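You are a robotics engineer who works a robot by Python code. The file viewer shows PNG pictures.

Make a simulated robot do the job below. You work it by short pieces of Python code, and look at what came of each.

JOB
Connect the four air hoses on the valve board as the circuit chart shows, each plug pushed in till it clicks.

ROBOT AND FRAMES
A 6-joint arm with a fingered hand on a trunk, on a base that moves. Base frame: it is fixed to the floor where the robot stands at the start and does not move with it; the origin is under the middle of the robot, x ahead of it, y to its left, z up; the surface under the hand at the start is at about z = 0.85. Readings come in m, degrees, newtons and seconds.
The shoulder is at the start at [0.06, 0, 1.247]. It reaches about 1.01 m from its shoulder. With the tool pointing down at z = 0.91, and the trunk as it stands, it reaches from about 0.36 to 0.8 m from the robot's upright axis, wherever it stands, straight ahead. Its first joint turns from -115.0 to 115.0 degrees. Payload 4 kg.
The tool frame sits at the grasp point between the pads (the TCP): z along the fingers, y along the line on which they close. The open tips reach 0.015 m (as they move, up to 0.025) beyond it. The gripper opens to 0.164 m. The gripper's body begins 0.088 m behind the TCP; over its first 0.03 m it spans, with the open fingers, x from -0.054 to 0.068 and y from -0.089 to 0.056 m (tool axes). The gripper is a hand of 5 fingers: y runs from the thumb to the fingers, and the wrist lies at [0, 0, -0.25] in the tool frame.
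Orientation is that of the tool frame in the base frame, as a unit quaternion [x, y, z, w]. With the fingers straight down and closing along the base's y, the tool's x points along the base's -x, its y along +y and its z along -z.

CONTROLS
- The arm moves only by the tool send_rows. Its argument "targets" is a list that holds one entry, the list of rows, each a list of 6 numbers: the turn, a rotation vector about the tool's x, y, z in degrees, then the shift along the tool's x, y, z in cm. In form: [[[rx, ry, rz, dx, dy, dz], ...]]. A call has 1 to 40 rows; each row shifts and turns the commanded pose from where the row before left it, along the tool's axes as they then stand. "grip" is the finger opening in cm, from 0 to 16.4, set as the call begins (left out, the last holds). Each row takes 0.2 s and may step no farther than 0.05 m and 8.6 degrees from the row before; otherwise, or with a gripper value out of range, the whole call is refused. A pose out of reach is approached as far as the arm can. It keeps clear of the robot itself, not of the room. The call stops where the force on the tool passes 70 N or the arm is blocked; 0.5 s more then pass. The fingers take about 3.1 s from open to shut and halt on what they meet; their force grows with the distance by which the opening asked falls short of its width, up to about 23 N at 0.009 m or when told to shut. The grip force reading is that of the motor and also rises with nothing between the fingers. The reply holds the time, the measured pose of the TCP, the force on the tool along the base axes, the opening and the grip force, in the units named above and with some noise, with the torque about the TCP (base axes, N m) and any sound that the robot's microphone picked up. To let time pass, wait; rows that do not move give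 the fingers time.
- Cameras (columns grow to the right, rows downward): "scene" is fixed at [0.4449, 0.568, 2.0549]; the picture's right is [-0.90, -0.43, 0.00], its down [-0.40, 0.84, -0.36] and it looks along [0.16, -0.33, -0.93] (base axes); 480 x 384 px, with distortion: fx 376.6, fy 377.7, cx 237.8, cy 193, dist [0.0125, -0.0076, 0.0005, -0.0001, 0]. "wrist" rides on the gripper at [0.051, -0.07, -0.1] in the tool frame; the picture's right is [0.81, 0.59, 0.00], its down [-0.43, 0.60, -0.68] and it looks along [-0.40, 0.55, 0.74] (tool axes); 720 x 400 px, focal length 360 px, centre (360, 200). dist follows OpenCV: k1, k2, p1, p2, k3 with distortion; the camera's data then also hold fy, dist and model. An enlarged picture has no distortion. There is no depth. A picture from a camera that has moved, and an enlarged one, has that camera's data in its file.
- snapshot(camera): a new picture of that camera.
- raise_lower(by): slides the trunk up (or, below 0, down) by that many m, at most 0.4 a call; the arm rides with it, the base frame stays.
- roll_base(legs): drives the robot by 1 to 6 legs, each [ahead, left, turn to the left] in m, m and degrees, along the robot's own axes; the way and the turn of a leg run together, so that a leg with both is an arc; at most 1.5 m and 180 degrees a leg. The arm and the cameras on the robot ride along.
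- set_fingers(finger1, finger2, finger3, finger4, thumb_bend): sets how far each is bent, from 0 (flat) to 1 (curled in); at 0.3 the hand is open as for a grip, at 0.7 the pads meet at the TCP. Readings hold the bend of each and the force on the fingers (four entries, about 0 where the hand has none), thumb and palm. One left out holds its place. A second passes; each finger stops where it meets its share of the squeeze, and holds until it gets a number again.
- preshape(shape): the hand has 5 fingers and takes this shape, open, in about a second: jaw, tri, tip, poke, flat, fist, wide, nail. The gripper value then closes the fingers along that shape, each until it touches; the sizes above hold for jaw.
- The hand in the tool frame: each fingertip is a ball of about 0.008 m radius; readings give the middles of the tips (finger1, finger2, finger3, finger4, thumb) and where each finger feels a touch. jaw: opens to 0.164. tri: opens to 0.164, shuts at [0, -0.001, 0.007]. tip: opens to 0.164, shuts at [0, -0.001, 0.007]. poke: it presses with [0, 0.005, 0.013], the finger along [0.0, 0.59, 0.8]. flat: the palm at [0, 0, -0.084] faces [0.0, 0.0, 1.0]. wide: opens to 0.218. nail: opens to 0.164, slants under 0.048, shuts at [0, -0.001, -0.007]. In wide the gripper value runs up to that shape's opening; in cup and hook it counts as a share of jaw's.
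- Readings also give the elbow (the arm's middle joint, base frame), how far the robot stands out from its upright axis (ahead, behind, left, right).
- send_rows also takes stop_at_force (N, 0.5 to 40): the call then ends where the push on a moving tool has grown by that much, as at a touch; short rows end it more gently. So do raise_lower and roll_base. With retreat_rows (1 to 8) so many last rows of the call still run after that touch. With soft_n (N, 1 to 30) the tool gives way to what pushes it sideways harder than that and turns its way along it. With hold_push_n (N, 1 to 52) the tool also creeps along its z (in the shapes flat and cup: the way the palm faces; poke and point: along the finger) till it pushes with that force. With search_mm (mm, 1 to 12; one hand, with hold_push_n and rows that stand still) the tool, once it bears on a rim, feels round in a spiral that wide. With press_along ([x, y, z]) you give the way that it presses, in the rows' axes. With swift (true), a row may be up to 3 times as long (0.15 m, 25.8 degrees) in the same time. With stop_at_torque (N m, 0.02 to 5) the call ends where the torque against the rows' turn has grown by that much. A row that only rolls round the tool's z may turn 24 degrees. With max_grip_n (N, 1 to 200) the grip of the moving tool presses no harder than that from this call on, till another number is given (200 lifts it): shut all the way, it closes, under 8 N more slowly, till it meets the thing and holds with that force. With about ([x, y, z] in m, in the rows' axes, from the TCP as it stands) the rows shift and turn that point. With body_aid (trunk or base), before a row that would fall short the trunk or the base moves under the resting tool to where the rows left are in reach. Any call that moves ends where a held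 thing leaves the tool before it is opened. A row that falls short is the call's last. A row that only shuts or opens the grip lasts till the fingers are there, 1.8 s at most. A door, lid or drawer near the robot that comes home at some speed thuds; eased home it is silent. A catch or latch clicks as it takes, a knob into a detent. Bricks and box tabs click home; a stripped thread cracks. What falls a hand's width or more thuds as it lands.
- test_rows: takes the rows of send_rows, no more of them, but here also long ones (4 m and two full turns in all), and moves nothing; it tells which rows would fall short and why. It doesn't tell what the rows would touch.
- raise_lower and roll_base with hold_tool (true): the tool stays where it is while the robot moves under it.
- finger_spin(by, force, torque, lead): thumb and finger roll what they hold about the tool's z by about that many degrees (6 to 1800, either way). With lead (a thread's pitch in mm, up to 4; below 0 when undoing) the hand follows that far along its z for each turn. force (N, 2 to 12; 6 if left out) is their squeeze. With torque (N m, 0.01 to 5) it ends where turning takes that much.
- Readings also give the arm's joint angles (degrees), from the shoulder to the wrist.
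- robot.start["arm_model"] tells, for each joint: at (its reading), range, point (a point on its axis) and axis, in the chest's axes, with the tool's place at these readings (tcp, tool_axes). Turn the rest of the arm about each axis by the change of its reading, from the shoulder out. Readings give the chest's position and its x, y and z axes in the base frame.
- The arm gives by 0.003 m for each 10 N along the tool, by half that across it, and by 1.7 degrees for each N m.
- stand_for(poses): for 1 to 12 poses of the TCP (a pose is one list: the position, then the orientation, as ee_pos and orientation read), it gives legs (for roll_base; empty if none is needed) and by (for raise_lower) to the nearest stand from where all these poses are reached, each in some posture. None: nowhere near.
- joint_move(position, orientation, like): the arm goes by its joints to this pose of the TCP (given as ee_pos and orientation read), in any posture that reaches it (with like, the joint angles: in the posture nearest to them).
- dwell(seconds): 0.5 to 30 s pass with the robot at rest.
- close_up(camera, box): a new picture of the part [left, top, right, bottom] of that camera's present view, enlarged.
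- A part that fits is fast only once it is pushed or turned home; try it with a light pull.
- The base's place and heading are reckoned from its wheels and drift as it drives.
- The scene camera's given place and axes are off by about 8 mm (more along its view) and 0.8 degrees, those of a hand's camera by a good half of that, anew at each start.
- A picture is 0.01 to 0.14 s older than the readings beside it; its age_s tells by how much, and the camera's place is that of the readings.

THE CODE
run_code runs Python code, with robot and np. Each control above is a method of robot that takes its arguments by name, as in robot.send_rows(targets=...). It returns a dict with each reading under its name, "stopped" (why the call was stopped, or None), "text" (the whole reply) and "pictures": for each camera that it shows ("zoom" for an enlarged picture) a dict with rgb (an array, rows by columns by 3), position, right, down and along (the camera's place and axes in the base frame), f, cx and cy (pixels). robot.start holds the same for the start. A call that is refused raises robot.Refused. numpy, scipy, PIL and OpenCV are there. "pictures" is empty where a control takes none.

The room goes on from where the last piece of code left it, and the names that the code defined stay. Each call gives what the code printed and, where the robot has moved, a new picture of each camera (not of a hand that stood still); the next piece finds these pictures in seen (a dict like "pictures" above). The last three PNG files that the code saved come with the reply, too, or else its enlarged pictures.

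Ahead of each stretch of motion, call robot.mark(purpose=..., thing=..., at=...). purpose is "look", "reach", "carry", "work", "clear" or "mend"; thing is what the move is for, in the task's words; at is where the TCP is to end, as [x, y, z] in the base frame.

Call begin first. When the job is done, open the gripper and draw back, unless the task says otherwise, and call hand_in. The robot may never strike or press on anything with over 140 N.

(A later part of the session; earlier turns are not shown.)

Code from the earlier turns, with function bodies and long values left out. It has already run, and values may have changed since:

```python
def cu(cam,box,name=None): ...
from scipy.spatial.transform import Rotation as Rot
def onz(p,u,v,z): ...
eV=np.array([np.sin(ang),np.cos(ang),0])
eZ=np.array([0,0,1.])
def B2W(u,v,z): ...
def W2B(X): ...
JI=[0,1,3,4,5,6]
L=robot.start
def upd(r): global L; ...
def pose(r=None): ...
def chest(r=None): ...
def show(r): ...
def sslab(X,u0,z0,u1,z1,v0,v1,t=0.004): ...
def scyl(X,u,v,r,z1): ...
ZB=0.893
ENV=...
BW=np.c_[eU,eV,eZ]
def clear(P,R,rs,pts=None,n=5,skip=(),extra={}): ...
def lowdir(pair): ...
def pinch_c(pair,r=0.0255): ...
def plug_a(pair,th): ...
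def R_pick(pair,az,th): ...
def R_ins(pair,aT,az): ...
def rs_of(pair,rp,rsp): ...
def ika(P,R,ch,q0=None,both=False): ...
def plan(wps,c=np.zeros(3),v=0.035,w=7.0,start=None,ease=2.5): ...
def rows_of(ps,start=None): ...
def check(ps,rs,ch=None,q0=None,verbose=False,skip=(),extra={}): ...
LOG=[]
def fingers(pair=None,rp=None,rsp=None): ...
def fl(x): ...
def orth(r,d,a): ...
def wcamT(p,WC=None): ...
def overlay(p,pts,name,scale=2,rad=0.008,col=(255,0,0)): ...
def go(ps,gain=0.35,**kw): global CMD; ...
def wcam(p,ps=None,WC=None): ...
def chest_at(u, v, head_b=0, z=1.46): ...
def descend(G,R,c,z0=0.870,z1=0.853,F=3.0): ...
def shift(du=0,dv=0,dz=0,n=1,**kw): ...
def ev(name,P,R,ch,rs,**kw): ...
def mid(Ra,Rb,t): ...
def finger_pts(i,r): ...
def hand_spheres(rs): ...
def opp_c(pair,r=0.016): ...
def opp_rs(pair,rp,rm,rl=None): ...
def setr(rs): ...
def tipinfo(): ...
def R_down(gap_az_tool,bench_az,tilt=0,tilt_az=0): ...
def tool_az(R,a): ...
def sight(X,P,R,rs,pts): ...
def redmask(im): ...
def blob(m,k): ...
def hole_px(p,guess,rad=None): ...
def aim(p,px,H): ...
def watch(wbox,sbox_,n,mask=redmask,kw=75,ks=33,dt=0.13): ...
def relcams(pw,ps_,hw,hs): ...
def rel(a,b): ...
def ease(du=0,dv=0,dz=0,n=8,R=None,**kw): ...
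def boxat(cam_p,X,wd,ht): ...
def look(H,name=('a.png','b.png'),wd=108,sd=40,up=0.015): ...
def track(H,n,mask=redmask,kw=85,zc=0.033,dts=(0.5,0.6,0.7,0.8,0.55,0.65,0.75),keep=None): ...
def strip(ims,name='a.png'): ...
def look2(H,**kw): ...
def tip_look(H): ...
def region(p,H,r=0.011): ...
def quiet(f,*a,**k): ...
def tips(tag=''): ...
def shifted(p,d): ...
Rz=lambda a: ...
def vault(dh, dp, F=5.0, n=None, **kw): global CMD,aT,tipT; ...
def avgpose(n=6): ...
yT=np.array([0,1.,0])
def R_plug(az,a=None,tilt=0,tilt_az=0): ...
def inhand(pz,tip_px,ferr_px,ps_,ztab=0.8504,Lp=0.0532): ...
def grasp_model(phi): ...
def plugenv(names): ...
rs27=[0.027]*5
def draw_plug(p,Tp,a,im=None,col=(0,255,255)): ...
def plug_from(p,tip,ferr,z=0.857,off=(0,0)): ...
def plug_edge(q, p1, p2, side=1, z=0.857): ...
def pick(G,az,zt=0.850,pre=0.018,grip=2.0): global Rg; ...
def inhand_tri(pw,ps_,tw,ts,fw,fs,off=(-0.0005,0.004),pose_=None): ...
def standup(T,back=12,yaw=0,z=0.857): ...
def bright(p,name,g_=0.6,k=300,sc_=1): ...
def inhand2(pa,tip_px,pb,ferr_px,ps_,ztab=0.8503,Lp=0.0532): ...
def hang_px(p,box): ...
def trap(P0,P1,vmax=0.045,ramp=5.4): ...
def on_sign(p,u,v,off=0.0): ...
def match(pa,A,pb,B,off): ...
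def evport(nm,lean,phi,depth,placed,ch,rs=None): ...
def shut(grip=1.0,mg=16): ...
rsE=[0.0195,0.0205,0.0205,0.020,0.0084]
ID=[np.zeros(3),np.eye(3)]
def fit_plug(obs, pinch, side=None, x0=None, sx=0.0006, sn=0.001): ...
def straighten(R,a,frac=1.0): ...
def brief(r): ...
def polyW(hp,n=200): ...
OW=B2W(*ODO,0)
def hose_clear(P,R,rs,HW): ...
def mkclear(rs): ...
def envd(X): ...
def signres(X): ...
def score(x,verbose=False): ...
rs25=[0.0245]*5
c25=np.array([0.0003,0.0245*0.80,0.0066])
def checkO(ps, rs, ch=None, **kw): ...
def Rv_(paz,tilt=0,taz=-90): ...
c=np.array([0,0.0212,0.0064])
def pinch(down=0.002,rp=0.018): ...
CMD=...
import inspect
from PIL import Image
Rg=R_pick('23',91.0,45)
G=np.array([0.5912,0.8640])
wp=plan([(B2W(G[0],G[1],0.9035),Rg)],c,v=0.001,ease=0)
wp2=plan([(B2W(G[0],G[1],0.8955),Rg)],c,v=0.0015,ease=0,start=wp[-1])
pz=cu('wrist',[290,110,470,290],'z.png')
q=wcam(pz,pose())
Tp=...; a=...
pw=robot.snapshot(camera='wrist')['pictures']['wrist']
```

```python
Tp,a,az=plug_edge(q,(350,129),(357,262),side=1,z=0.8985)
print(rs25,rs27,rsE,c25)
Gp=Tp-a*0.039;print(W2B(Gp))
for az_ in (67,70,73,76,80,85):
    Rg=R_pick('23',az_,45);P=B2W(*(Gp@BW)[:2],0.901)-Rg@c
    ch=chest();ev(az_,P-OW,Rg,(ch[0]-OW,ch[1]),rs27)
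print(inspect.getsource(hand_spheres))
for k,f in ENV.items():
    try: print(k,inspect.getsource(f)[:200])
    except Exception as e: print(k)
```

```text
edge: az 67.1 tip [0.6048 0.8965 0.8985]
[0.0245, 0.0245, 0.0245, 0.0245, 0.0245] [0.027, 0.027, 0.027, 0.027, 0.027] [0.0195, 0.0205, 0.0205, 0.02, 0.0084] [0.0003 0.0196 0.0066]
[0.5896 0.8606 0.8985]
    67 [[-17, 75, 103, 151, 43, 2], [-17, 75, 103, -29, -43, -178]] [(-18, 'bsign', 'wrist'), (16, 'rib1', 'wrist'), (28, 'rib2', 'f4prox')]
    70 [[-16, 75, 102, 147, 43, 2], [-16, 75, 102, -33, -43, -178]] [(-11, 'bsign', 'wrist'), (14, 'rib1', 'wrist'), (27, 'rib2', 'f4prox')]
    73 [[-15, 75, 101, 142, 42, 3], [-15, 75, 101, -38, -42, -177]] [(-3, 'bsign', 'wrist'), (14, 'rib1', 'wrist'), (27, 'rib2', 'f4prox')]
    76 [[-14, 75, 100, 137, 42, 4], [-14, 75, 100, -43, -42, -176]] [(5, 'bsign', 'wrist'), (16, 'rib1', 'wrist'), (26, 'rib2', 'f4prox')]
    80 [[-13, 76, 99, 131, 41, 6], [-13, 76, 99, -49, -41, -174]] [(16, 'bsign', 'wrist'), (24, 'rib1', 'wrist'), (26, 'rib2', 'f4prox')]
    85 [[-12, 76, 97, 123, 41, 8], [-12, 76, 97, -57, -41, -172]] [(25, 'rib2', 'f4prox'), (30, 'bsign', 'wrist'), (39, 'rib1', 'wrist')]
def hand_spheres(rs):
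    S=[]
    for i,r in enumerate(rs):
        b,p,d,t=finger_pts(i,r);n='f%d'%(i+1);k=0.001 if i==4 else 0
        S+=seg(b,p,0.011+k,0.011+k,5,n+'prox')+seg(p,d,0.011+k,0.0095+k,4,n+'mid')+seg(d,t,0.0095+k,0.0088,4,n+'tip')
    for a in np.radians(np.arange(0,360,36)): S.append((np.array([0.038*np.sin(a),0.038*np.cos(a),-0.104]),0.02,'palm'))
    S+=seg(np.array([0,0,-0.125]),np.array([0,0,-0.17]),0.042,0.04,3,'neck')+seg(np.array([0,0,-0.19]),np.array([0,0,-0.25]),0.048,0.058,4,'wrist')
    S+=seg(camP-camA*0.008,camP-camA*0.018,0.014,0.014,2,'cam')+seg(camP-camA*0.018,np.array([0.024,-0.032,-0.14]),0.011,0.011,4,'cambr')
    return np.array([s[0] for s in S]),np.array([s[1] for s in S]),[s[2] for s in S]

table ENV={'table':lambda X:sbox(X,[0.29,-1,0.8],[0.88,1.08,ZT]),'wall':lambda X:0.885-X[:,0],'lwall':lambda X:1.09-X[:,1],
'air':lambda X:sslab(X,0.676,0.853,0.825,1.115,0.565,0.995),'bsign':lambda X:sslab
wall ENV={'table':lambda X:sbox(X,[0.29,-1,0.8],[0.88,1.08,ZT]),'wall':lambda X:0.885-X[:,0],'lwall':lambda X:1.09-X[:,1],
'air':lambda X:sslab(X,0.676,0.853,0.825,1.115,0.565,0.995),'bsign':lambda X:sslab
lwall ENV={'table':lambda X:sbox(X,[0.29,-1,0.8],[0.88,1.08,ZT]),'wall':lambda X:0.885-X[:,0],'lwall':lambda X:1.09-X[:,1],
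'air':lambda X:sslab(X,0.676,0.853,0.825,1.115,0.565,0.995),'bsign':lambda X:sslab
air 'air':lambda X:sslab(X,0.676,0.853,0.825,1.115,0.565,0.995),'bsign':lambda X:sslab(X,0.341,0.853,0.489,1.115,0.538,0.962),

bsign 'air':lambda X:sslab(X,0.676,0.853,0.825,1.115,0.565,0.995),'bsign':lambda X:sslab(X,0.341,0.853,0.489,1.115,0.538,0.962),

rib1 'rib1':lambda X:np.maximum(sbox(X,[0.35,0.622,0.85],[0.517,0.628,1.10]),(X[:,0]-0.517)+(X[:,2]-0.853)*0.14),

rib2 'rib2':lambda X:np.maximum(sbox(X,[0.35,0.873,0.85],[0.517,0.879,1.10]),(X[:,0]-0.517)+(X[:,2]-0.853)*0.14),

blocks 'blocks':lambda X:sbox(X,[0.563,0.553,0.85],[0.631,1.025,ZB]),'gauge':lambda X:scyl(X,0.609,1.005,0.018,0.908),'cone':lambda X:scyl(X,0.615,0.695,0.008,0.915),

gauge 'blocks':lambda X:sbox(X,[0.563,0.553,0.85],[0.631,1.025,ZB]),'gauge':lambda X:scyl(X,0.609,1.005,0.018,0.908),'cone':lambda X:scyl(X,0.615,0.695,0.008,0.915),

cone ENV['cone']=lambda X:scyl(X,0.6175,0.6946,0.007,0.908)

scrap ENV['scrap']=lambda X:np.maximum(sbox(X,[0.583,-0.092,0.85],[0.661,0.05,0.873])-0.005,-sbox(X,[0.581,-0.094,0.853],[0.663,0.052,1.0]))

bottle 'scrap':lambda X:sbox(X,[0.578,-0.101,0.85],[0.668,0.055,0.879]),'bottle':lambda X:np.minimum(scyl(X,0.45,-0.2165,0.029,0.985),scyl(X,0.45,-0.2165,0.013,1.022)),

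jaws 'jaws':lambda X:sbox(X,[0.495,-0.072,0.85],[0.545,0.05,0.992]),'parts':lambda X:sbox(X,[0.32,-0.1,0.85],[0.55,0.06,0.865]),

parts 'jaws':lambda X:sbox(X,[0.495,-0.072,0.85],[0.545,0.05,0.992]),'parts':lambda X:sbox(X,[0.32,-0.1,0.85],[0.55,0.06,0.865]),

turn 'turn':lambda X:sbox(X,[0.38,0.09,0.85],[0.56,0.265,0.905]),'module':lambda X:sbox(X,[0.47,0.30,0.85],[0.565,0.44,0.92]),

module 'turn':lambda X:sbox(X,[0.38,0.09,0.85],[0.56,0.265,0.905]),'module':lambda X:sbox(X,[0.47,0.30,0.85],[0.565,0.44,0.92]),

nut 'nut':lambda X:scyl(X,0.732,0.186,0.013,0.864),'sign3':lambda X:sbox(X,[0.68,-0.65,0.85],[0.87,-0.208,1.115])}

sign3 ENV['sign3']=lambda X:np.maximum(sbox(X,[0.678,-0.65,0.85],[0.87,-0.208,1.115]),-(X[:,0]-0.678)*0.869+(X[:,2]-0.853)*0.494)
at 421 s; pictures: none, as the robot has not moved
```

```python
Rg=R_pick('23',74.0,45)
G=(Gp@BW)[:2]
print(W2B(CMD[0]+CMD[1]@c))
wp=plan([(B2W(G[0]+0.0005,G[1]+0.002,0.9065),R_pick('23',86,45)),(B2W(G[0],G[1],0.9045),Rg)],c,v=0.01,w=3.0)
checkO(wp,rs27,skip=('blocks','table'))
r=go(wp,grip=3.8);tips()
pz=cu('wrist',[290,110,470,290],'z.png')
```

```text
[0.5912 0.864  0.9035]
8 rows; qmin [-15.  75.  94. 113.  41.   4.] qmax [-11.  76. 101. 140.  42.  12.] maxstep [1. 0. 1. 5. 0. 2.] end [-15.  75. 101. 140.  42.   4.] 
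    [(-1, 'bsign', 'wrist', 7), (15, 'rib1', 'wrist', 6), (26, 'rib2', 'f4prox', 2), (62, 'air', 'f2prox', 0), (73, 'cone', 'palm', 0)]
t 423.5 stopped None B [0.5912 0.8698 0.9243] F [0.2, 1.2, -0.1] T [-0.03, -0.01, 0.03] q [-15.0, 74.5, 0.0, 101.8, 140.8, 42.3, 3.4]
  bend [0.61, 0.61, 0.61, 0.61, 0.6] ff [0.0, 0.1, 0.0, 0.1, 0.0, 0.0] gap 0.0385 gf 0.0 {}
  meas-cmd mm [-1.4 -0.9  0.3] deg [ 0.13  0.07 -0.29]
  r [26.8 27.6 27.1 27.4 26.7] az [ 106.   37.  -36. -107. -180.] z [6.2 6.5 6.9 5.9 6.4]
    pair [0.604  0.8546 0.904 ] [0.5728 0.8641 0.9039] sep 32.6
at 424 s; pictures: scene, wrist, z.png
```

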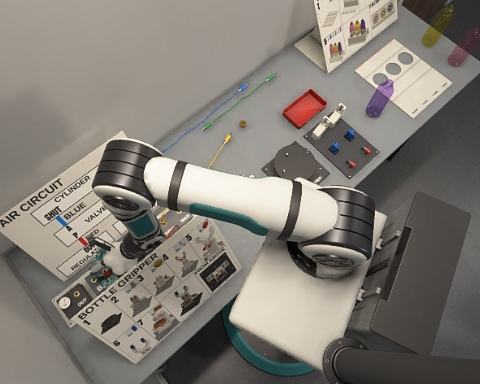

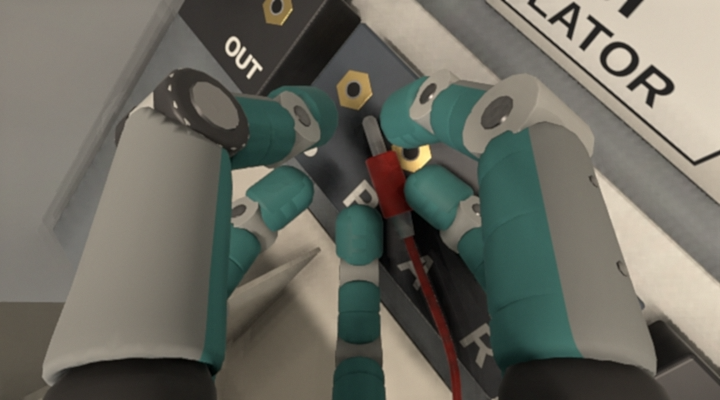

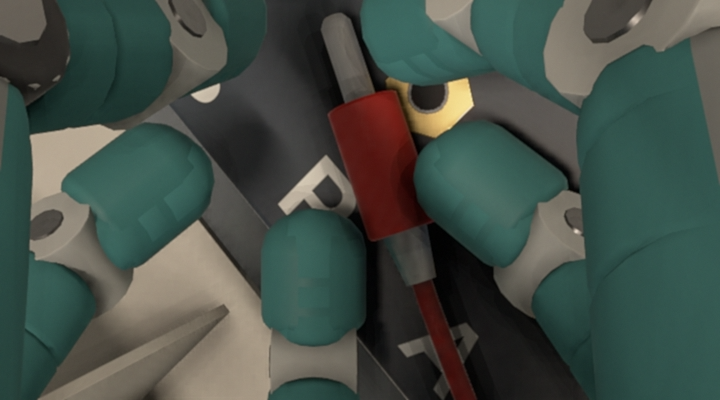

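```python
q=wcam(pz,CMD)
Tp,a,az=plug_edge(q,(328,114),(369,238),side=1,z=0.8985)
def relplug(Tp,a):
    P,R=CMD;t=np.array(L['fingertips'])
    for i in (1,2):
        X=P+R@t[i];print('  f%d'%(i+1),W2B(X),'s',round((Tp-X)@a*1000,1),'lat',round((X-Tp)@np.cross(eZ,a)*1000,1))
relplug(Tp,a)
Image.fromarray(draw_plug(q,Tp,a)).save('z.png')
```

```text
edge: az 66.6 tip [0.6057 0.8974 0.8985]
  f2 [0.6049 0.8551 0.9039] s 39.1 lat -16.0
  f3 [0.5737 0.8646 0.9038] s 42.8 lat 16.3
at 424 s; pictures: z.png
```

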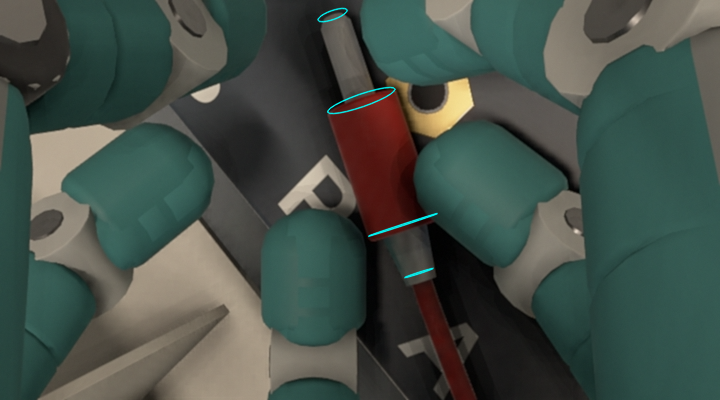

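```python
robot.mark(purpose='reach',thing='red hose plug',at=[float(x) for x in CMD[0]-eZ*0.005])
X0=CMD[0]+CMD[1]@c+a*0.002;G=(X0@BW)[:2];Rg=CMD[1]
wp=plan([(B2W(G[0],G[1],0.9025),Rg)],c,v=0.002,ease=0)
wp2=plan([(B2W(G[0],G[1],0.8955),Rg)],c,v=0.0012,ease=0,start=wp[-1])
r=go(wp+wp2,stop_at_force=3.0);tips()
pz=cu('wrist',[290,110,470,290],'z.png')
```

```text
t 425.1 stopped stopped in row 6: the force on the tool changed by as much as was asked; the commanded pose now lies on the row's line, as far along as the tool got B [0.592  0.8711 0.9209] F [0.1, -0.8, 2.8] T [0.01, -0.02, 0.04] q [-15.1, 75.2, 0.0, 100.9, 140.8, 42.1, 3.5]
  bend [0.61, 0.61, 0.61, 0.61, 0.6] ff [0.1, 1.3, 1.0, 0.0, 0.0, 0.1] gap 0.0385 gf 0.0 {'touch': [None, [0.0159, 0.0288, 0.0129], [-0.0144, 0.0291, 0.0108], None, None]}
  meas-cmd mm [-0.8 -1.1  0. ] deg [ 0.08  0.   -0.09]
  r [26.8 26.3 25.6 27.4 26.7] az [ 106.   37.  -36. -107. -180.] z [6.2 5.7 5.4 5.9 6.4]
    pair [0.6044 0.8563 0.9021] [0.5746 0.8649 0.9024] sep 31.0
    touch 1 [ -0.2  -0.4 -10.7] tool [-0.1  7.9  7.2]
    touch 2 [-0.  -2.2 -9.8] tool [0.6 8.4 5.4]
at 425 s; pictures: scene, wrist, z.png
```

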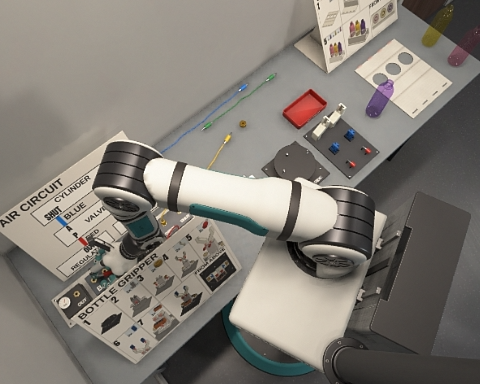

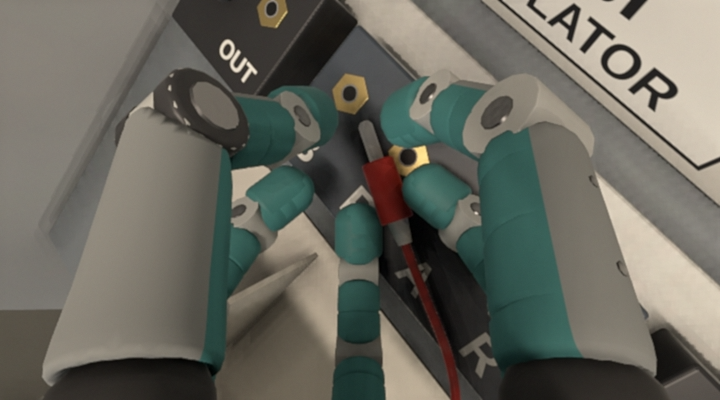

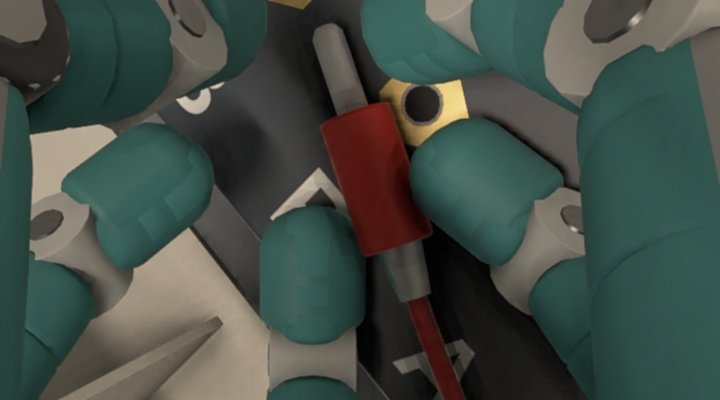

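```python
robot.mark(purpose='reach',thing='red hose plug',at=[float(x) for x in CMD[0]-eZ*0.002])
r=go([(CMD[0]-eZ*0.001,CMD[1]),(CMD[0]-eZ*0.0018,CMD[1]),(CMD[0]-eZ*0.0022,CMD[1]),(CMD[0]-eZ*0.0022,CMD[1])],gain=0,grip=2.8,max_grip_n=16);tips()
for k in range(3):
    r=upd(robot.dwell(seconds=1.0));LOG.append(r);show(r);tips()
pz=cu('wrist',[290,110,470,290],'z.png')
```

```text
t 426.8 stopped None B [0.5944 0.8725 0.9192] F [0.4, 0.3, 4.2] T [0.01, 0.03, 0.0] q [-15.0, 75.4, 0.0, 100.4, 140.5, 42.1, 3.7]
  bend [0.63, 0.62, 0.62, 0.63, 0.64] ff [0.0, 2.5, 2.5, 0.0, 0.0, 0.0] gap 0.0266 gf 0.0 {'touch': [None, [0.0122, 0.0249, 0.0112], [-0.0112, 0.0255, 0.0122], None, None]}
  meas-cmd mm [1.5 0.3 0.5] deg [ 0.34  0.02 -0.09]
  r [22.2 23.8 24.1 20.6 21.6] az [ 111.   37.  -36. -109.  178.] z [7.1 7.  7.  6.6 6.2]
    pair [0.6058 0.8605 0.9007] [0.5782 0.8682 0.9005] sep 28.7
    touch 1 [-2.5 -0.5 -7.1] tool [-2.2  5.9  4.2]
    touch 2 [ 2.8 -1.4 -8. ] tool [3.1 6.1 5.2]
t 427.8 stopped None B [0.5945 0.8722 0.9189] F [0.7, 1.0, 1.9] T [0.03, -0.01, -0.04] q [-15.0, 75.4, 0.0, 100.4, 140.5, 42.0, 3.7]
  bend [0.63, 0.63, 0.63, 0.63, 0.64] ff [0.1, 2.4, 2.5, 0.0, 0.1, 0.0] gap 0.0274 gf 0.1 {'touch': [None, [0.0103, 0.0232, 0.0096], [-0.0099, 0.0235, 0.009], None, None]}
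  r [22.2 23.8 24.1 22.3 21.6] az [ 111.   37.  -36. -108.  178.] z [7.1 7.  7.  7.3 6.2]
    pair [0.6059 0.8602 0.9004] [0.5783 0.8679 0.9002] sep 28.7
    touch 1 [-4.3  0.1 -4.8] tool [-4.1  4.2  2.6]
    touch 2 [ 3.8 -2.6 -4.3] tool [4.4 4.1 2. ]
t 428.9 stopped None B [0.5949 0.8721 0.9187] F [0.1, 0.3, 3.0] T [-0.02, 0.04, 0.02] q [-15.0, 75.4, 0.0, 100.5, 140.5, 42.0, 3.7]
  bend [0.63, 0.63, 0.63, 0.63, 0.64] ff [0.1, 3.4, 3.3, 0.0, 0.0, 0.0] gap 0.0268 gf 0.1 {'touch': [None, [0.0088, 0.021, 0.0085], [-0.0082, 0.0219, 0.0085], None, None]}
  r [22.2 22.5 23.  22.3 21.6] az [ 111.   38.  -35. -108.  178.] z [7.1 7.3 7.1 7.3 6.2]
    pair [0.606  0.8611 0.9009] [0.5798 0.8679 0.9004] sep 27.1
    touch 1 [-5.2  0.1 -3.1] tool [-5.   3.2  1.2]
    touch 2 [ 4.6 -2.6 -3.2] tool [5.1 3.1 1.4]
t 429.9 stopped None B [0.5949 0.872  0.9182] F [0.1, -0.9, 1.6] T [-0.01, -0.01, 0.02] q [-15.0, 75.5, 0.0, 100.4, 140.6, 42.0, 3.6]
  bend [0.63, 0.63, 0.63, 0.63, 0.64] ff [0.1, 3.4, 2.6, 0.0, 0.1, 0.0] gap 0.0275 gf 0.0 {'touch': [None, [0.0094, 0.0212, 0.0091], [-0.0076, 0.0204, 0.0076], None, None]}
  r [22.2 22.5 22.1 22.3 21.6] az [ 111.   38.  -36. -108.  178.] z [7.1 7.3 6.2 7.3 6.2]
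    pair [0.6061 0.861  0.9004] [0.5801 0.8677 0.9011] sep 26.8
    touch 1 [-4.5  0.2 -3.7] tool [-4.4  3.4  1.8]
    touch 2 [ 5.  -2.3 -2.8] tool [5.4 2.5 1.4]
at 430 s; pictures: scene, wrist, z.png
```

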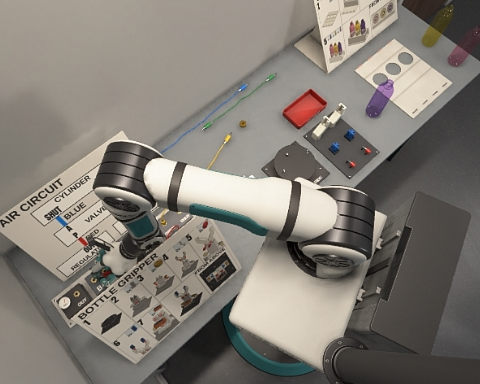

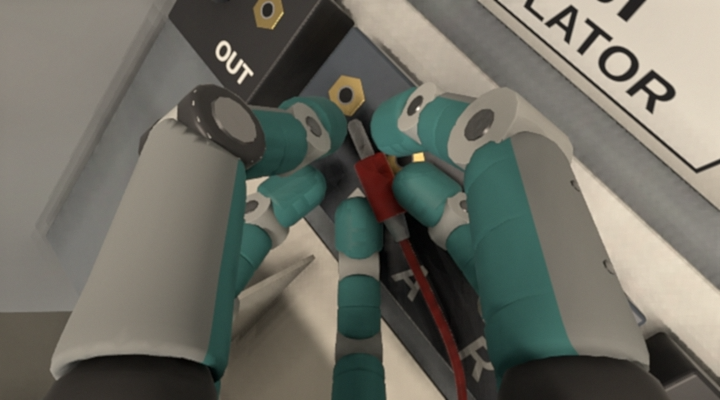

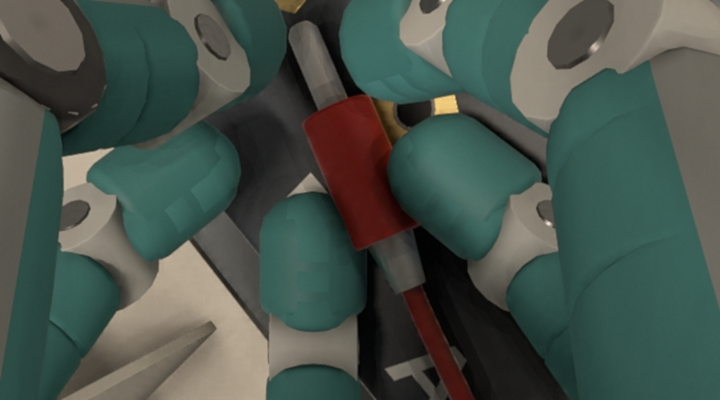

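```python
r=go([(CMD[0]-eZ*0.0004,CMD[1])]*2+[(CMD[0]-eZ*0.0006,CMD[1])]*3,gain=0,grip=2.4);tips()
r=upd(robot.dwell(seconds=1.0));LOG.append(r);show(r);tips()
```

```text
t 431.4 stopped None B [0.5937 0.871  0.9175] F [0.2, 0.7, 0.5] T [0.01, 0.0, 0.0] q [-15.0, 75.6, 0.0, 100.5, 140.6, 42.1, 3.6]
  bend [0.65, 0.64, 0.64, 0.65, 0.64] ff [0.0, 2.7, 3.0, 0.0, 0.0, 0.0] gap 0.0246 gf 0.1 {'touch': [None, [0.0072, 0.0171, 0.0078], [-0.0071, 0.0178, 0.0077], None, None]}
  meas-cmd mm [ 0.8 -1.1 -0.6] deg [ 0.08  0.04 -0.19]
  r [18.7 20.6 20.5 20.2 18.6] az [ 110.   39.  -38. -105.  179.] z [5.7 6.8 7.  5.7 6.1]
    pair [0.6043 0.8612 0.9013] [0.5797 0.8683 0.9011] sep 25.6
    touch 1 [-5.6  1.6 -1.5] tool [-5.8  1.1  1. ]
    touch 2 [ 5.1 -2.1 -1.6] tool [5.5 1.6 0.7]
t 432.4 stopped None B [0.5938 0.8711 0.9174] F [-0.7, -0.5, 1.5] T [-0.01, 0.0, -0.02] q [-15.0, 75.6, 0.0, 100.5, 140.7, 42.1, 3.5]
  bend [0.65, 0.64, 0.64, 0.65, 0.64] ff [0.0, 4.7, 3.9, 0.1, 0.0, 0.0] gap 0.0251 gf 0.1 {'touch': [None, [0.0081, 0.018, 0.0083], [-0.007, 0.0173, 0.0074], None, None]}
  r [18.7 20.6 20.4 20.2 18.6] az [ 110.   39.  -38. -105.  179.] z [5.7 6.8 5.6 5.7 6.1]
    pair [0.6044 0.8612 0.9012] [0.5795 0.8676 0.9021] sep 25.7
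    touch 1 [-4.8  1.  -2.5] tool [-4.9  2.   1.5]
    touch 2 [ 5.6 -1.3 -2.2] tool [5.7 1.3 1.8]
at 432 s; pictures: scene, wrist
```

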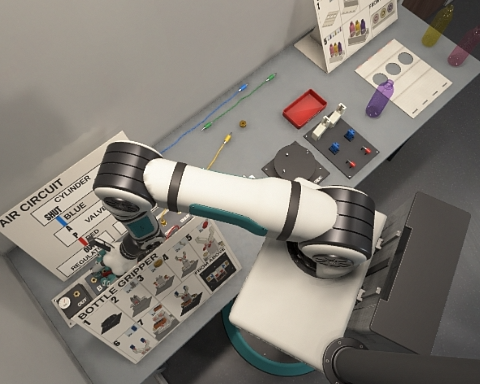

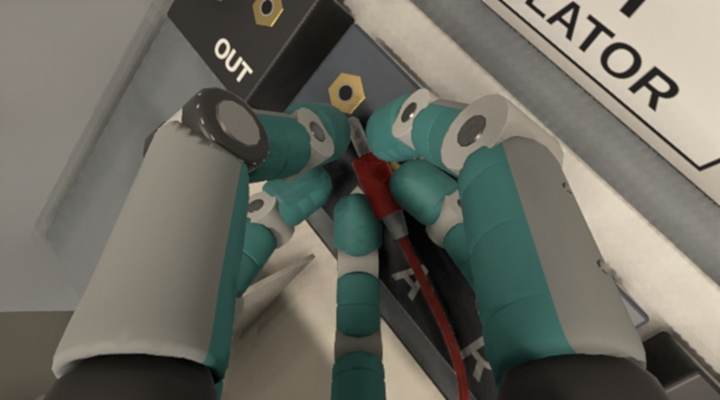

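```python
robot.mark(purpose='carry',thing='red hose plug',at=[float(x) for x in CMD[0]+eZ*0.006])
r=shift(dz=0.006,n=4,gain=0);tips()
r=setr([None,None,None,None,0.007]);tips()
r=upd(robot.dwell(seconds=1.0));LOG.append(r);show(r);tips()
pz=cu('wrist',[290,110,470,290],'z.png')
```

```text
t 433.8 stopped None B [0.5931 0.8736 0.9226] F [0.5, -0.5, -0.2] T [-0.01, -0.04, -0.01] q [-15.1, 74.6, 0.0, 101.3, 140.7, 42.0, 3.7]
  bend [0.65, 0.64, 0.64, 0.65, 0.64] ff [0.0, 5.4, 5.4, 0.0, 0.0, 0.1] gap 0.0245 gf 0.1 {'touch': [None, [0.007, 0.017, 0.0083], [-0.0071, 0.0172, 0.0079], None, None]}
  meas-cmd mm [ 0.3  1.5 -1.5] deg [ 0.13  0.05 -0.22]
  r [18.7 19.8 21.3 20.2 20. ] az [ 110.   39.  -38. -105.  180.] z [5.7 6.4 6.6 5.7 5.4]
    pair [0.6032 0.864  0.9071] [0.5784 0.8705 0.9061] sep 25.6
    touch 1 [-5.1  1.8 -2.4] tool [-5.4  1.5  1.9]
    touch 2 [ 6.  -1.2 -1.3] tool [6.1 0.5 1.3]
t 434.6 stopped None B [0.5936 0.8735 0.9224] F [0.2, -1.2, 0.5] T [-0.01, 0.02, 0.01] q [-15.1, 74.7, 0.0, 101.2, 140.6, 42.0, 3.8]
  bend [0.65, 0.64, 0.64, 0.65, 0.7] ff [0.0, 5.8, 5.8, 0.0, 0.0, 0.0] gap 0.0033 gf 5.7 {'touch': [None, [0.0066, 0.0173, 0.0078], [-0.007, 0.0173, 0.0075], None, None]}
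  r [18.7 19.8 20.5 20.2  8. ] az [ 110.   39.  -35. -105. -179.] z [5.7 6.4 6.8 5.7 6.4]
  r [18.7 19.8 20.5 20.2  8. ] az [ 110.   39.  -35. -105. -179.] z [5.7 6.4 6.8 5.7 6.4]
    pair [0.6037 0.8639 0.9069] [0.5804 0.87   0.9057] sep 24.1
    touch 1 [-5.6  1.4 -2.3] tool [-5.8  1.8  1.4]
    touch 2 [ 4.6 -1.2 -0.9] tool [4.7 0.5 0.7]
t 435.6 stopped None B [0.5936 0.8735 0.9225] F [-0.5, -0.2, -1.0] T [0.01, -0.05, -0.04] q [-15.1, 74.7, 0.0, 101.2, 140.6, 42.0, 3.8]
  bend [0.65, 0.64, 0.64, 0.65, 0.7] ff [0.0, 5.9, 5.8, 0.0, 0.0, 0.0] gap 0.0033 gf 5.6 {'touch': [None, [0.0073, 0.0169, 0.008], [-0.0075, 0.0176, 0.0081], None, None]}
  r [18.7 19.8 20.5 20.2  8. ] az [ 110.   39.  -35. -105. -179.] z [5.7 6.4 6.8 5.7 6.4]
    pair [0.6037 0.8639 0.907 ] [0.5804 0.87   0.9058] sep 24.1
    touch 1 [-4.9  1.6 -2.1] tool [-5.1  1.4  1.6]
    touch 2 [ 4.1 -0.8 -1.5] tool [4.2 0.8 1.3]
at 436 s; pictures: scene, wrist, z.png
```

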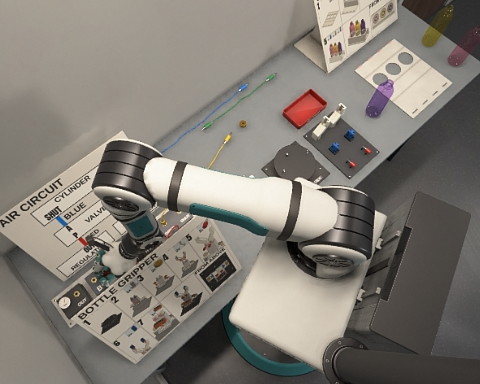

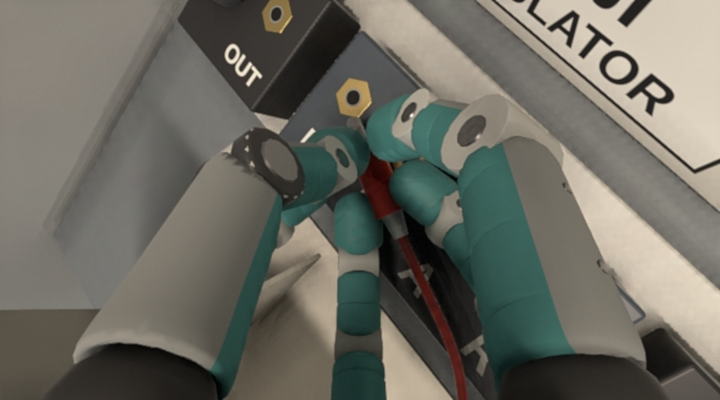

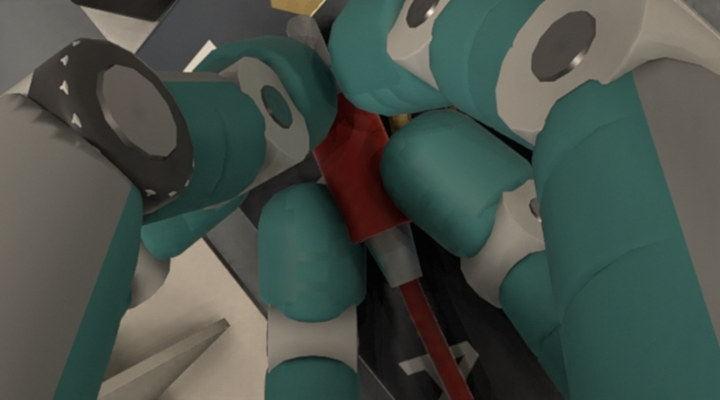

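```python
pzA=cu('wrist',[325,112,445,179],'zA.png')
pzB=cu('wrist',[335,190,455,257],'zB.png')
ps_=robot.snapshot(camera='scene')['pictures']['scene']
pS=cu('scene',[70,180,230,308],'zS.png')
```

```text
at 436 s; pictures: zA.png, zB.png, zS.png
```

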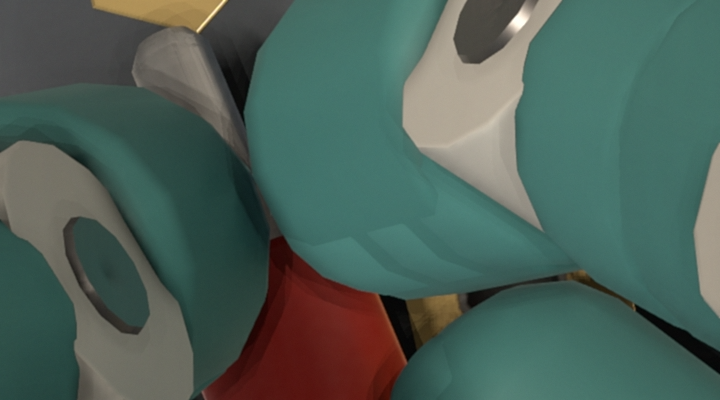

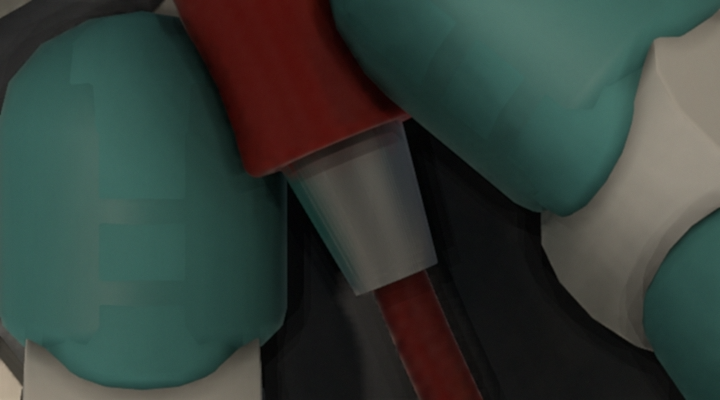

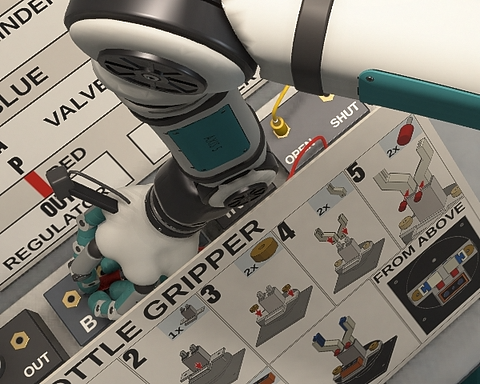

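```python
pinchT=np.array([0.0003,0.0178,0.0083])
tipT,aT=fit_plug([(pzA,0.0,np.array([162,44.])),(pzB,0.0435,np.array([333,147.])),(pzB,0.0532,np.array([398,279.]))],pinchT,side=0.0)
print('plug dir world',(CMD[1]@aT)@BW)
im=draw_plug(wcam(pz,ID),tipT,aT);Image.fromarray(im).save('z.png')
rsE=[0.0187,0.0198,0.0205,0.0202,0.008]
ch=chest();chO=(ch[0]-OW,ch[1])
OUT=np.array([0.607,0.975])
for lean in (-100,-90,-80,-70,-60,-50):
    R=R_plug(lean+180,aT);P=B2W(OUT[0],OUT[1],ZB-0.010)-R@tipT
    s=ika(P-OW,R,chO,both=True)
    print(lean,None if s is None else (np.round(s[0][0][JI]),clear(P-OW,R,rsE,s[1],n=4,skip=('table',))))
```

```text
tip [ 1.5 -8.8 33. ] a [ 0.0576 -0.7245  0.6869] phi 46.5 res [-0.4 -0.4  2.2  0.3 -1.4 -0.  -1.5 -0.3 -0.6] s 36.3
plug dir world [0.3321 0.9428 0.0271]
-100 (array([ -22.,   80.,   88.,  144.,   36., -175.]), [(-1, 'blocks', 'f5prox'), (5, 'bsign', 'fore'), (13, 'gauge', 'f2tip'), (20, 'rib2', 'cam')])
-90 (array([ -19.,   81.,   84.,  125.,   37., -168.]), [(-1, 'blocks', 'f5prox'), (15, 'gauge', 'f2tip'), (37, 'bsign', 'fore'), (40, 'rib2', 'f1prox')])
-80 (array([ -17.,   82.,   79.,  106.,   38., -159.]), [(-1, 'blocks', 'f5prox'), (16, 'gauge', 'f3tip'), (34, 'air', 'f4prox'), (48, 'rib2', 'f1prox')])
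-70 (array([ -15.,   85.,   71.,   89.,   42., -151.]), [(-1, 'blocks', 'f5mid'), (14, 'gauge', 'f3tip'), (27, 'air', 'f4prox'), (60, 'rib2', 'f1prox')])
-60 (array([ -14.,   88.,   62.,   74.,   48., -144.]), [(0, 'blocks', 'f5mid'), (12, 'gauge', 'f3tip'), (21, 'air', 'f4prox'), (72, 'rib2', 'f1prox')])
-50 (array([ -13.,   93.,   50.,   62.,   55., -139.]), [(0, 'blocks', 'f5tip'), (11, 'gauge', 'f3tip'), (16, 'air', 'wrist'), (83, 'rib2', 'f2prox')])
at 436 s; pictures: z.png
```

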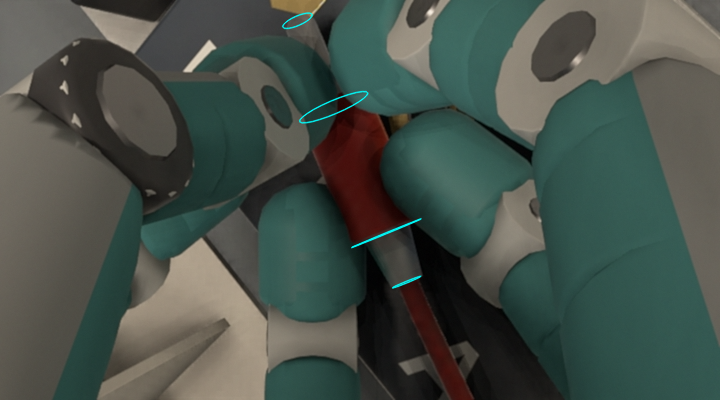

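```python
print(chest()[0],W2B(chest()[0]))
PO={'SHUT':(0.607,0.585),'OPEN':(0.608,0.646),'IN':(0.607,0.735),'R':(0.607,0.794),'A':(0.6075,0.8335),'P':(0.6075,0.874),'B':(0.607,0.914),'OUT':(0.607,0.975)}
for dz,dv in ((0,0),(-0.05,0),(-0.1,0),(-0.15,0),(0,0.08),(0,0.13)):
    chx=(chO[0]+eZ*dz+eV*dv,chO[1]);print('dz',dz,'dv',dv)
    for nm,lean in (('OUT',-70),('OUT',-80),('B',-80),('B',-90)):
        R=R_plug(lean+180,aT);P=B2W(*PO[nm],ZB-0.008)-R@tipT
        ev(nm+' lean %d'%lean,P-OW,R,chx,rsE)
        ev(nm+' vert',B2W(*PO[nm],ZB+0.022)-OW,Rv_(lean+180),chx,[0.013]*5)
    ev('now',CMD[0]-OW,CMD[1],chx,rsE)
```

```text
[0.3087 0.3361 1.446 ] [0.1557 0.429  1.446 ]
dz 0 dv 0
    OUT lean -70 [[-15, 85, 72, 89, 42, -151], [-15, 85, 72, -91, -42, 29]] [(28, 'air', 'f4prox'), (60, 'rib2', 'f1prox'), (91, 'cone', 'cam')]
    OUT vert [[-31, 85, 52, 0, 43, -57], [-31, 85, 52, -180, -43, 123]] [(52, 'air', 'f4prox'), (63, 'lwall', 'f3prox'), (68, 'bsign', 'wrist')]
    OUT lean -80 [[-17, 82, 79, 106, 38, -159], [-17, 82, 79, -74, -38, 21]] [(35, 'air', 'f4prox'), (49, 'rib2', 'f1prox'), (68, 'bsign', 'fore')]
    OUT vert [[-31, 85, 52, 0, 43, -47], [-31, 85, 52, -180, -43, 133]] [(52, 'air', 'f4prox'), (61, 'rib2', 'cam'), (64, 'lwall', 'wrist')]
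    B lean -80 [[-11, 80, 86, 106, 41, -166], [-11, 80, 86, -74, -41, 14]] [(35, 'air', 'f4prox'), (49, 'rib2', 'f1prox'), (53, 'cone', 'cam')]
    B vert [[-27, 78, 68, 0, 34, -51], [-27, 78, 68, -180, -34, 129]] [(52, 'air', 'f4prox'), (53, 'rib2', 'f1prox'), (68, 'bsign', 'wrist')]
    B lean -90 [[-13, 78, 92, 124, 41, -174], [-13, 78, 92, -56, -41, 6]] [(38, 'rib2', 'f1prox'), (39, 'bsign', 'fore'), (43, 'air', 'f4prox')]
    B vert [[-27, 78, 68, 0, 34, -41], [-27, 78, 68, -180, -34, 139]] [(47, 'rib2', 'cam'), (54, 'air', 'f4prox'), (68, 'bsign', 'wrist')]
    now [[-15, 75, 101, 141, 42, 4], [-15, 75, 101, -39, -42, -176]] [(-1, 'bsign', 'wrist'), (16, 'rib1', 'wrist'), (31, 'rib2', 'f4prox')]
dz -0.05 dv 0
    OUT lean -70 [[-15, 77, 79, 88, 42, -150], [-15, 77, 79, -92, -42, 30]] [(28, 'air', 'f4prox'), (60, 'rib2', 'f1prox'), (91, 'cone', 'cam')]
    OUT vert [[-31, 78, 59, 0, 43, -57], [-31, 78, 59, -180, -43, 123]] [(52, 'air', 'f4prox'), (63, 'lwall', 'f3prox'), (68, 'bsign', 'wrist')]
    OUT lean -80 [[-17, 74, 86, 105, 38, -158], [-17, 74, 86, -75, -38, 22]] [(35, 'air', 'f4prox'), (49, 'rib2', 'f1prox'), (67, 'bsign', 'fore')]
    OUT vert [[-31, 78, 59, 0, 43, -47], [-31, 78, 59, -180, -43, 133]] [(52, 'air', 'f4prox'), (61, 'rib2', 'cam'), (64, 'lwall', 'wrist')]
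    B lean -80 [[-11, 72, 93, 105, 41, -165], [-11, 72, 93, -75, -41, 15]] [(35, 'air', 'f4prox'), (49, 'rib2', 'f1prox'), (53, 'cone', 'cam')]
    B vert [[-27, 71, 74, 0, 35, -51], [-27, 71, 74, -180, -35, 129]] [(52, 'air', 'f4prox'), (53, 'rib2', 'f1prox'), (68, 'bsign', 'wrist')]
    B lean -90 [[-13, 71, 99, 123, 40, -172], [-13, 71, 99, -57, -40, 8]] [(38, 'rib2', 'f1prox'), (39, 'bsign', 'fore'), (43, 'air', 'f4prox')]
    B vert [[-27, 71, 74, 0, 35, -41], [-27, 71, 74, -180, -35, 139]] [(47, 'rib2', 'cam'), (54, 'air', 'f4prox'), (68, 'bsign', 'wrist')]
    now [[-15, 67, 108, 139, 41, 5], [-15, 67, 108, -41, -41, -175]] [(-1, 'bsign', 'wrist'), (16, 'rib1', 'wrist'), (31, 'rib2', 'f4prox')]
dz -0.1 dv 0
    OUT lean -70 [[-15, 69, 85, 87, 42, -148], [-15, 69, 85, -93, -42, 32]] [(28, 'air', 'f4prox'), (60, 'rib2', 'f1prox'), (91, 'cone', 'cam')]
    OUT vert [[-31, 71, 65, 0, 45, -57], [-31, 71, 65, -180, -45, 123]] [(52, 'air', 'f4prox'), (63, 'lwall', 'f3prox'), (68, 'bsign', 'wrist')]
    OUT lean -80 [[-16, 67, 92, 103, 38, -155], [-16, 67, 92, -77, -38, 25]] [(35, 'air', 'f4prox'), (49, 'rib2', 'f1prox'), (65, 'bsign', 'fore')]
    OUT vert [[-31, 71, 65, 0, 45, -47], [-31, 71, 65, -180, -45, 133]] [(52, 'air', 'f4prox'), (61, 'rib2', 'cam'), (64, 'lwall', 'wrist')]
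    B lean -80 [[-11, 64, 99, 103, 41, -162], [-11, 64, 99, -77, -41, 18]] [(35, 'air', 'f4prox'), (49, 'rib2', 'f1prox'), (53, 'cone', 'cam')]
    B vert [[-27, 64, 79, 0, 37, -51], [-27, 64, 79, -180, -37, 129]] [(52, 'air', 'f4prox'), (53, 'rib2', 'f1prox'), (68, 'bsign', 'wrist')]
    B lean -90 [[-13, 63, 104, 121, 39, -169], [-13, 63, 104, -59, -39, 11]] [(38, 'bsign', 'fore'), (38, 'rib2', 'f1prox'), (43, 'air', 'f4prox')]
    B vert [[-27, 64, 79, 0, 37, -41], [-27, 64, 79, -180, -37, 139]] [(47, 'rib2', 'cam'), (54, 'air', 'f4prox'), (68, 'bsign', 'wrist')]
    now [[-15, 59, 113, 137, 39, 8], [-15, 59, 113, -43, -39, -172]] [(-1, 'bsign', 'wrist'), (16, 'rib1', 'wrist'), (31, 'rib2', 'f4prox')]
dz -0.15 dv 0
    OUT lean -70 [[-15, 62, 90, 84, 42, -145], [-15, 62, 90, -96, -42, 35]] [(28, 'air', 'f4prox'), (60, 'rib2', 'f1prox'), (90, 'bsign', 'fore')]
    OUT vert [[-31, 65, 68, 0, 47, -57], [-31, 65, 68, -180, -47, 123]] [(52, 'air', 'f4prox'), (63, 'lwall', 'f3prox'), (68, 'bsign', 'wrist')]
    OUT lean -80 [[-16, 60, 97, 100, 37, -151], [-16, 60, 97, -80, -37, 29]] [(35, 'air', 'f4prox'), (49, 'rib2', 'f1prox'), (63, 'bsign', 'fore')]
    OUT vert [[-31, 65, 68, 0, 47, -47], [-31, 65, 68, -180, -47, 133]] [(52, 'air', 'f4prox'), (61, 'rib2', 'cam'), (64, 'lwall', 'wrist')]
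    B lean -80 [[-11, 57, 104, 100, 40, -158], [-11, 57, 104, -80, -40, 22]] [(35, 'air', 'f4prox'), (49, 'rib2', 'f1prox'), (53, 'cone', 'cam')]
    B vert [[-27, 58, 82, 0, 40, -51], [-27, 58, 82, -180, -40, 129]] [(52, 'air', 'f4prox'), (53, 'rib2', 'f1prox'), (68, 'bsign', 'wrist')]
    B lean -90 [[-13, 55, 109, 118, 38, -165], [-13, 55, 109, -62, -38, 15]] [(36, 'bsign', 'fore'), (38, 'rib2', 'f1prox'), (43, 'air', 'f4prox')]
    B vert [[-27, 58, 82, 0, 40, -41], [-27, 58, 82, -180, -40, 139]] [(47, 'rib2', 'cam'), (54, 'air', 'f4prox'), (68, 'bsign', 'wrist')]
    now [[-15, 51, 118, 134, 36, 12], [-15, 51, 118, -46, -36, -168]] [(-1, 'bsign', 'wrist'), (16, 'rib1', 'wrist'), (31, 'rib2', 'f4prox')]
dz 0 dv 0.08
    OUT lean -70 [[-7, 81, 82, 89, 44, -161], [-7, 81, 82, -91, -44, 19]] [(28, 'air', 'f4prox'), (60, 'rib2', 'f1prox'), (91, 'cone', 'cam')]
    OUT vert [[-26, 77, 72, 0, 31, -62], [-26, 77, 72, -180, -31, 118]] [(52, 'air', 'f4prox'), (63, 'lwall', 'f3prox'), (68, 'bsign', 'wrist')]
    OUT lean -80 [[-9, 79, 88, 106, 42, -168], [-9, 79, 88, -74, -42, 12]] [(35, 'air', 'f4prox'), (49, 'rib2', 'f1prox'), (72, 'bsign', 'fore')]
    OUT vert [[-26, 77, 72, 0, 31, -52], [-26, 77, 72, -180, -31, 128]] [(52, 'air', 'f4prox'), (61, 'rib2', 'cam'), (64, 'lwall', 'wrist')]
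    B lean -80 [[-2, 78, 94, 103, 44, -174], [-2, 78, 94, -77, -44, 6]] [(35, 'air', 'f4prox'), (49, 'rib2', 'f1prox'), (53, 'cone', 'cam')]
    B vert [[-22, 72, 83, 0, 25, -56], [-22, 72, 83, -180, -25, 124]] [(52, 'air', 'f4prox'), (53, 'rib2', 'f1prox'), (68, 'bsign', 'wrist')]
    B lean -90 [[-4, 77, 99, 120, 45, 180], [-4, 77, 99, -60, -45, 0]] [(38, 'rib2', 'f1prox'), (42, 'bsign', 'wrist'), (43, 'air', 'f4prox')]
    B vert [[-22, 72, 83, 0, 25, -46], [-22, 72, 83, -180, -25, 134]] [(47, 'rib2', 'cam'), (54, 'air', 'f4prox'), (68, 'bsign', 'wrist')]
    now [[-5, 74, 108, 135, 46, -2], [-5, 74, 108, -45, -46, 178]] [(-1, 'bsign', 'wrist'), (16, 'rib1', 'wrist'), (31, 'rib2', 'f4prox')]
dz 0 dv 0.13
    OUT lean -70 [[-2, 80, 87, 88, 46, -166], [-2, 80, 87, -92, -46, 14]] [(28, 'air', 'f4prox'), (60, 'rib2', 'f1prox'), (91, 'cone', 'cam')]
    OUT vert [[-23, 73, 81, 0, 26, -65], [-23, 73, 81, -180, -26, 115]] [(52, 'air', 'f4prox'), (63, 'lwall', 'f3prox'), (68, 'bsign', 'wrist')]
    OUT lean -80 [[-4, 78, 93, 104, 44, -173], [-4, 78, 93, -76, -44, 7]] [(35, 'air', 'f4prox'), (49, 'rib2', 'f1prox'), (74, 'bsign', 'fore')]
    OUT vert [[-23, 73, 81, 0, 26, -55], [-23, 73, 81, -180, -26, 125]] [(52, 'air', 'f4prox'), (61, 'rib2', 'cam'), (64, 'lwall', 'wrist')]
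    B lean -80 [[4, 77, 97, 100, 45, -177], [4, 77, 97, -80, -45, 3]] [(35, 'air', 'f4prox'), (49, 'rib2', 'f1prox'), (53, 'cone', 'cam')]
    B vert [[-18, 70, 90, 0, 20, -60], [-18, 70, 90, -180, -20, 120]] [(52, 'air', 'f4prox'), (53, 'rib2', 'f1prox'), (68, 'bsign', 'wrist')]
    B lean -90 [[2, 77, 102, 116, 46, 177], [2, 77, 102, -64, -46, -3]] [(38, 'rib2', 'f1prox'), (42, 'bsign', 'wrist'), (43, 'air', 'f4prox')]
    B vert [[-18, 70, 90, 0, 20, -50], [-18, 70, 90, -180, -20, 130]] [(47, 'rib2', 'cam'), (54, 'air', 'f4prox'), (68, 'bsign', 'wrist')]
    now [[2, 74, 111, 130, 48, -5], [2, 74, 111, -50, -48, 175]] [(-1, 'bsign', 'wrist'), (16, 'rib1', 'wrist'), (31, 'rib2', 'f4prox')]
at 436 s; pictures: none, as the robot has not moved
```

```python
def eul(R): return Rot.from_matrix(BW.T@R).as_euler('ZYZ',degrees=True)
def uneul(e): return BW@Rot.from_euler('ZYZ',e,degrees=True).as_matrix()
R1=R_plug(108,aT);e0=eul(CMD[1]);e1=eul(R1);print(e0,e1)
X0=CMD[0]+CMD[1]@pinchT;X1=B2W(*PO['OUT'],ZB+0.020)-R1@(tipT-pinchT);print(W2B(X0),W2B(X1))
for sg in (1,-1):
    e=e1.copy();d=(e1[2]-e0[2])%360;e[2]=e0[2]+(d if sg>0 else d-360)
    wps=[]
    for f,fx,z,fa in [(0.04,0.03,0.935,0.15),(0.2,0.15,0.958,0.4),(0.4,0.38,0.966,0.55),(0.6,0.62,0.968,0.7),(0.8,0.85,0.964,0.85),(1,1,None,1)]:
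        X=X0+(X1-X0)*fx
        if z: X[2]=z
        wps.append((X,uneul([e0[0]+(e[0]-e0[0])*fa,e0[1]+(e[1]-e0[1])*f,e0[2]+(e[2]-e0[2])*f])))
    ps=plan(wps,pinchT,v=0.015,w=6.0);print(sg);checkO(ps,rsE,skip=('table',))
    print('  mid pair dir',(wps[2][1]@yT)@BW)
    globals()['ps%d'%(sg+1)]=ps
```

```text
[ 73.9342 134.9644 -89.9503] [101.3971 133.3852  85.4538]
[0.5913 0.8656 0.9056] [0.6061 0.9751 0.9493]
1
Traceback (most recent call last):
  File "code14", line 41, in clear
    C,Rd,N=hand_spheres(rs);X=(P+C@R.T)
           ~~~~~~~~~~~~^^^^
  File "code43", line 11, in hand_spheres
    b,p,d,t=finger_pts(i,r);n='f%d'%(i+1);k=0.001 if i==4 else 0
            ~~~~~~~~~~^^^^^
  File "code43", line 7, in finger_pts
    return [fpt(i,0.048,-0.087),fpt(i,*pip),fpt(i,*dip),fpt(i,r,0.007)]
            ~~~^^^^^^^^^^^^^^^^
  File "code8", line 5, in fpt
    def fpt(i,r,z,t=0): return np.array([r*np.sin(fa[i])+t*np.cos(fa[i]),r*np.cos(fa[i])-t*np.sin(fa[i]),z])
                                                  ~~^^^
TypeError: 'int' object is not subscriptable
at 436 s; pictures: none, as the robot has not moved
```

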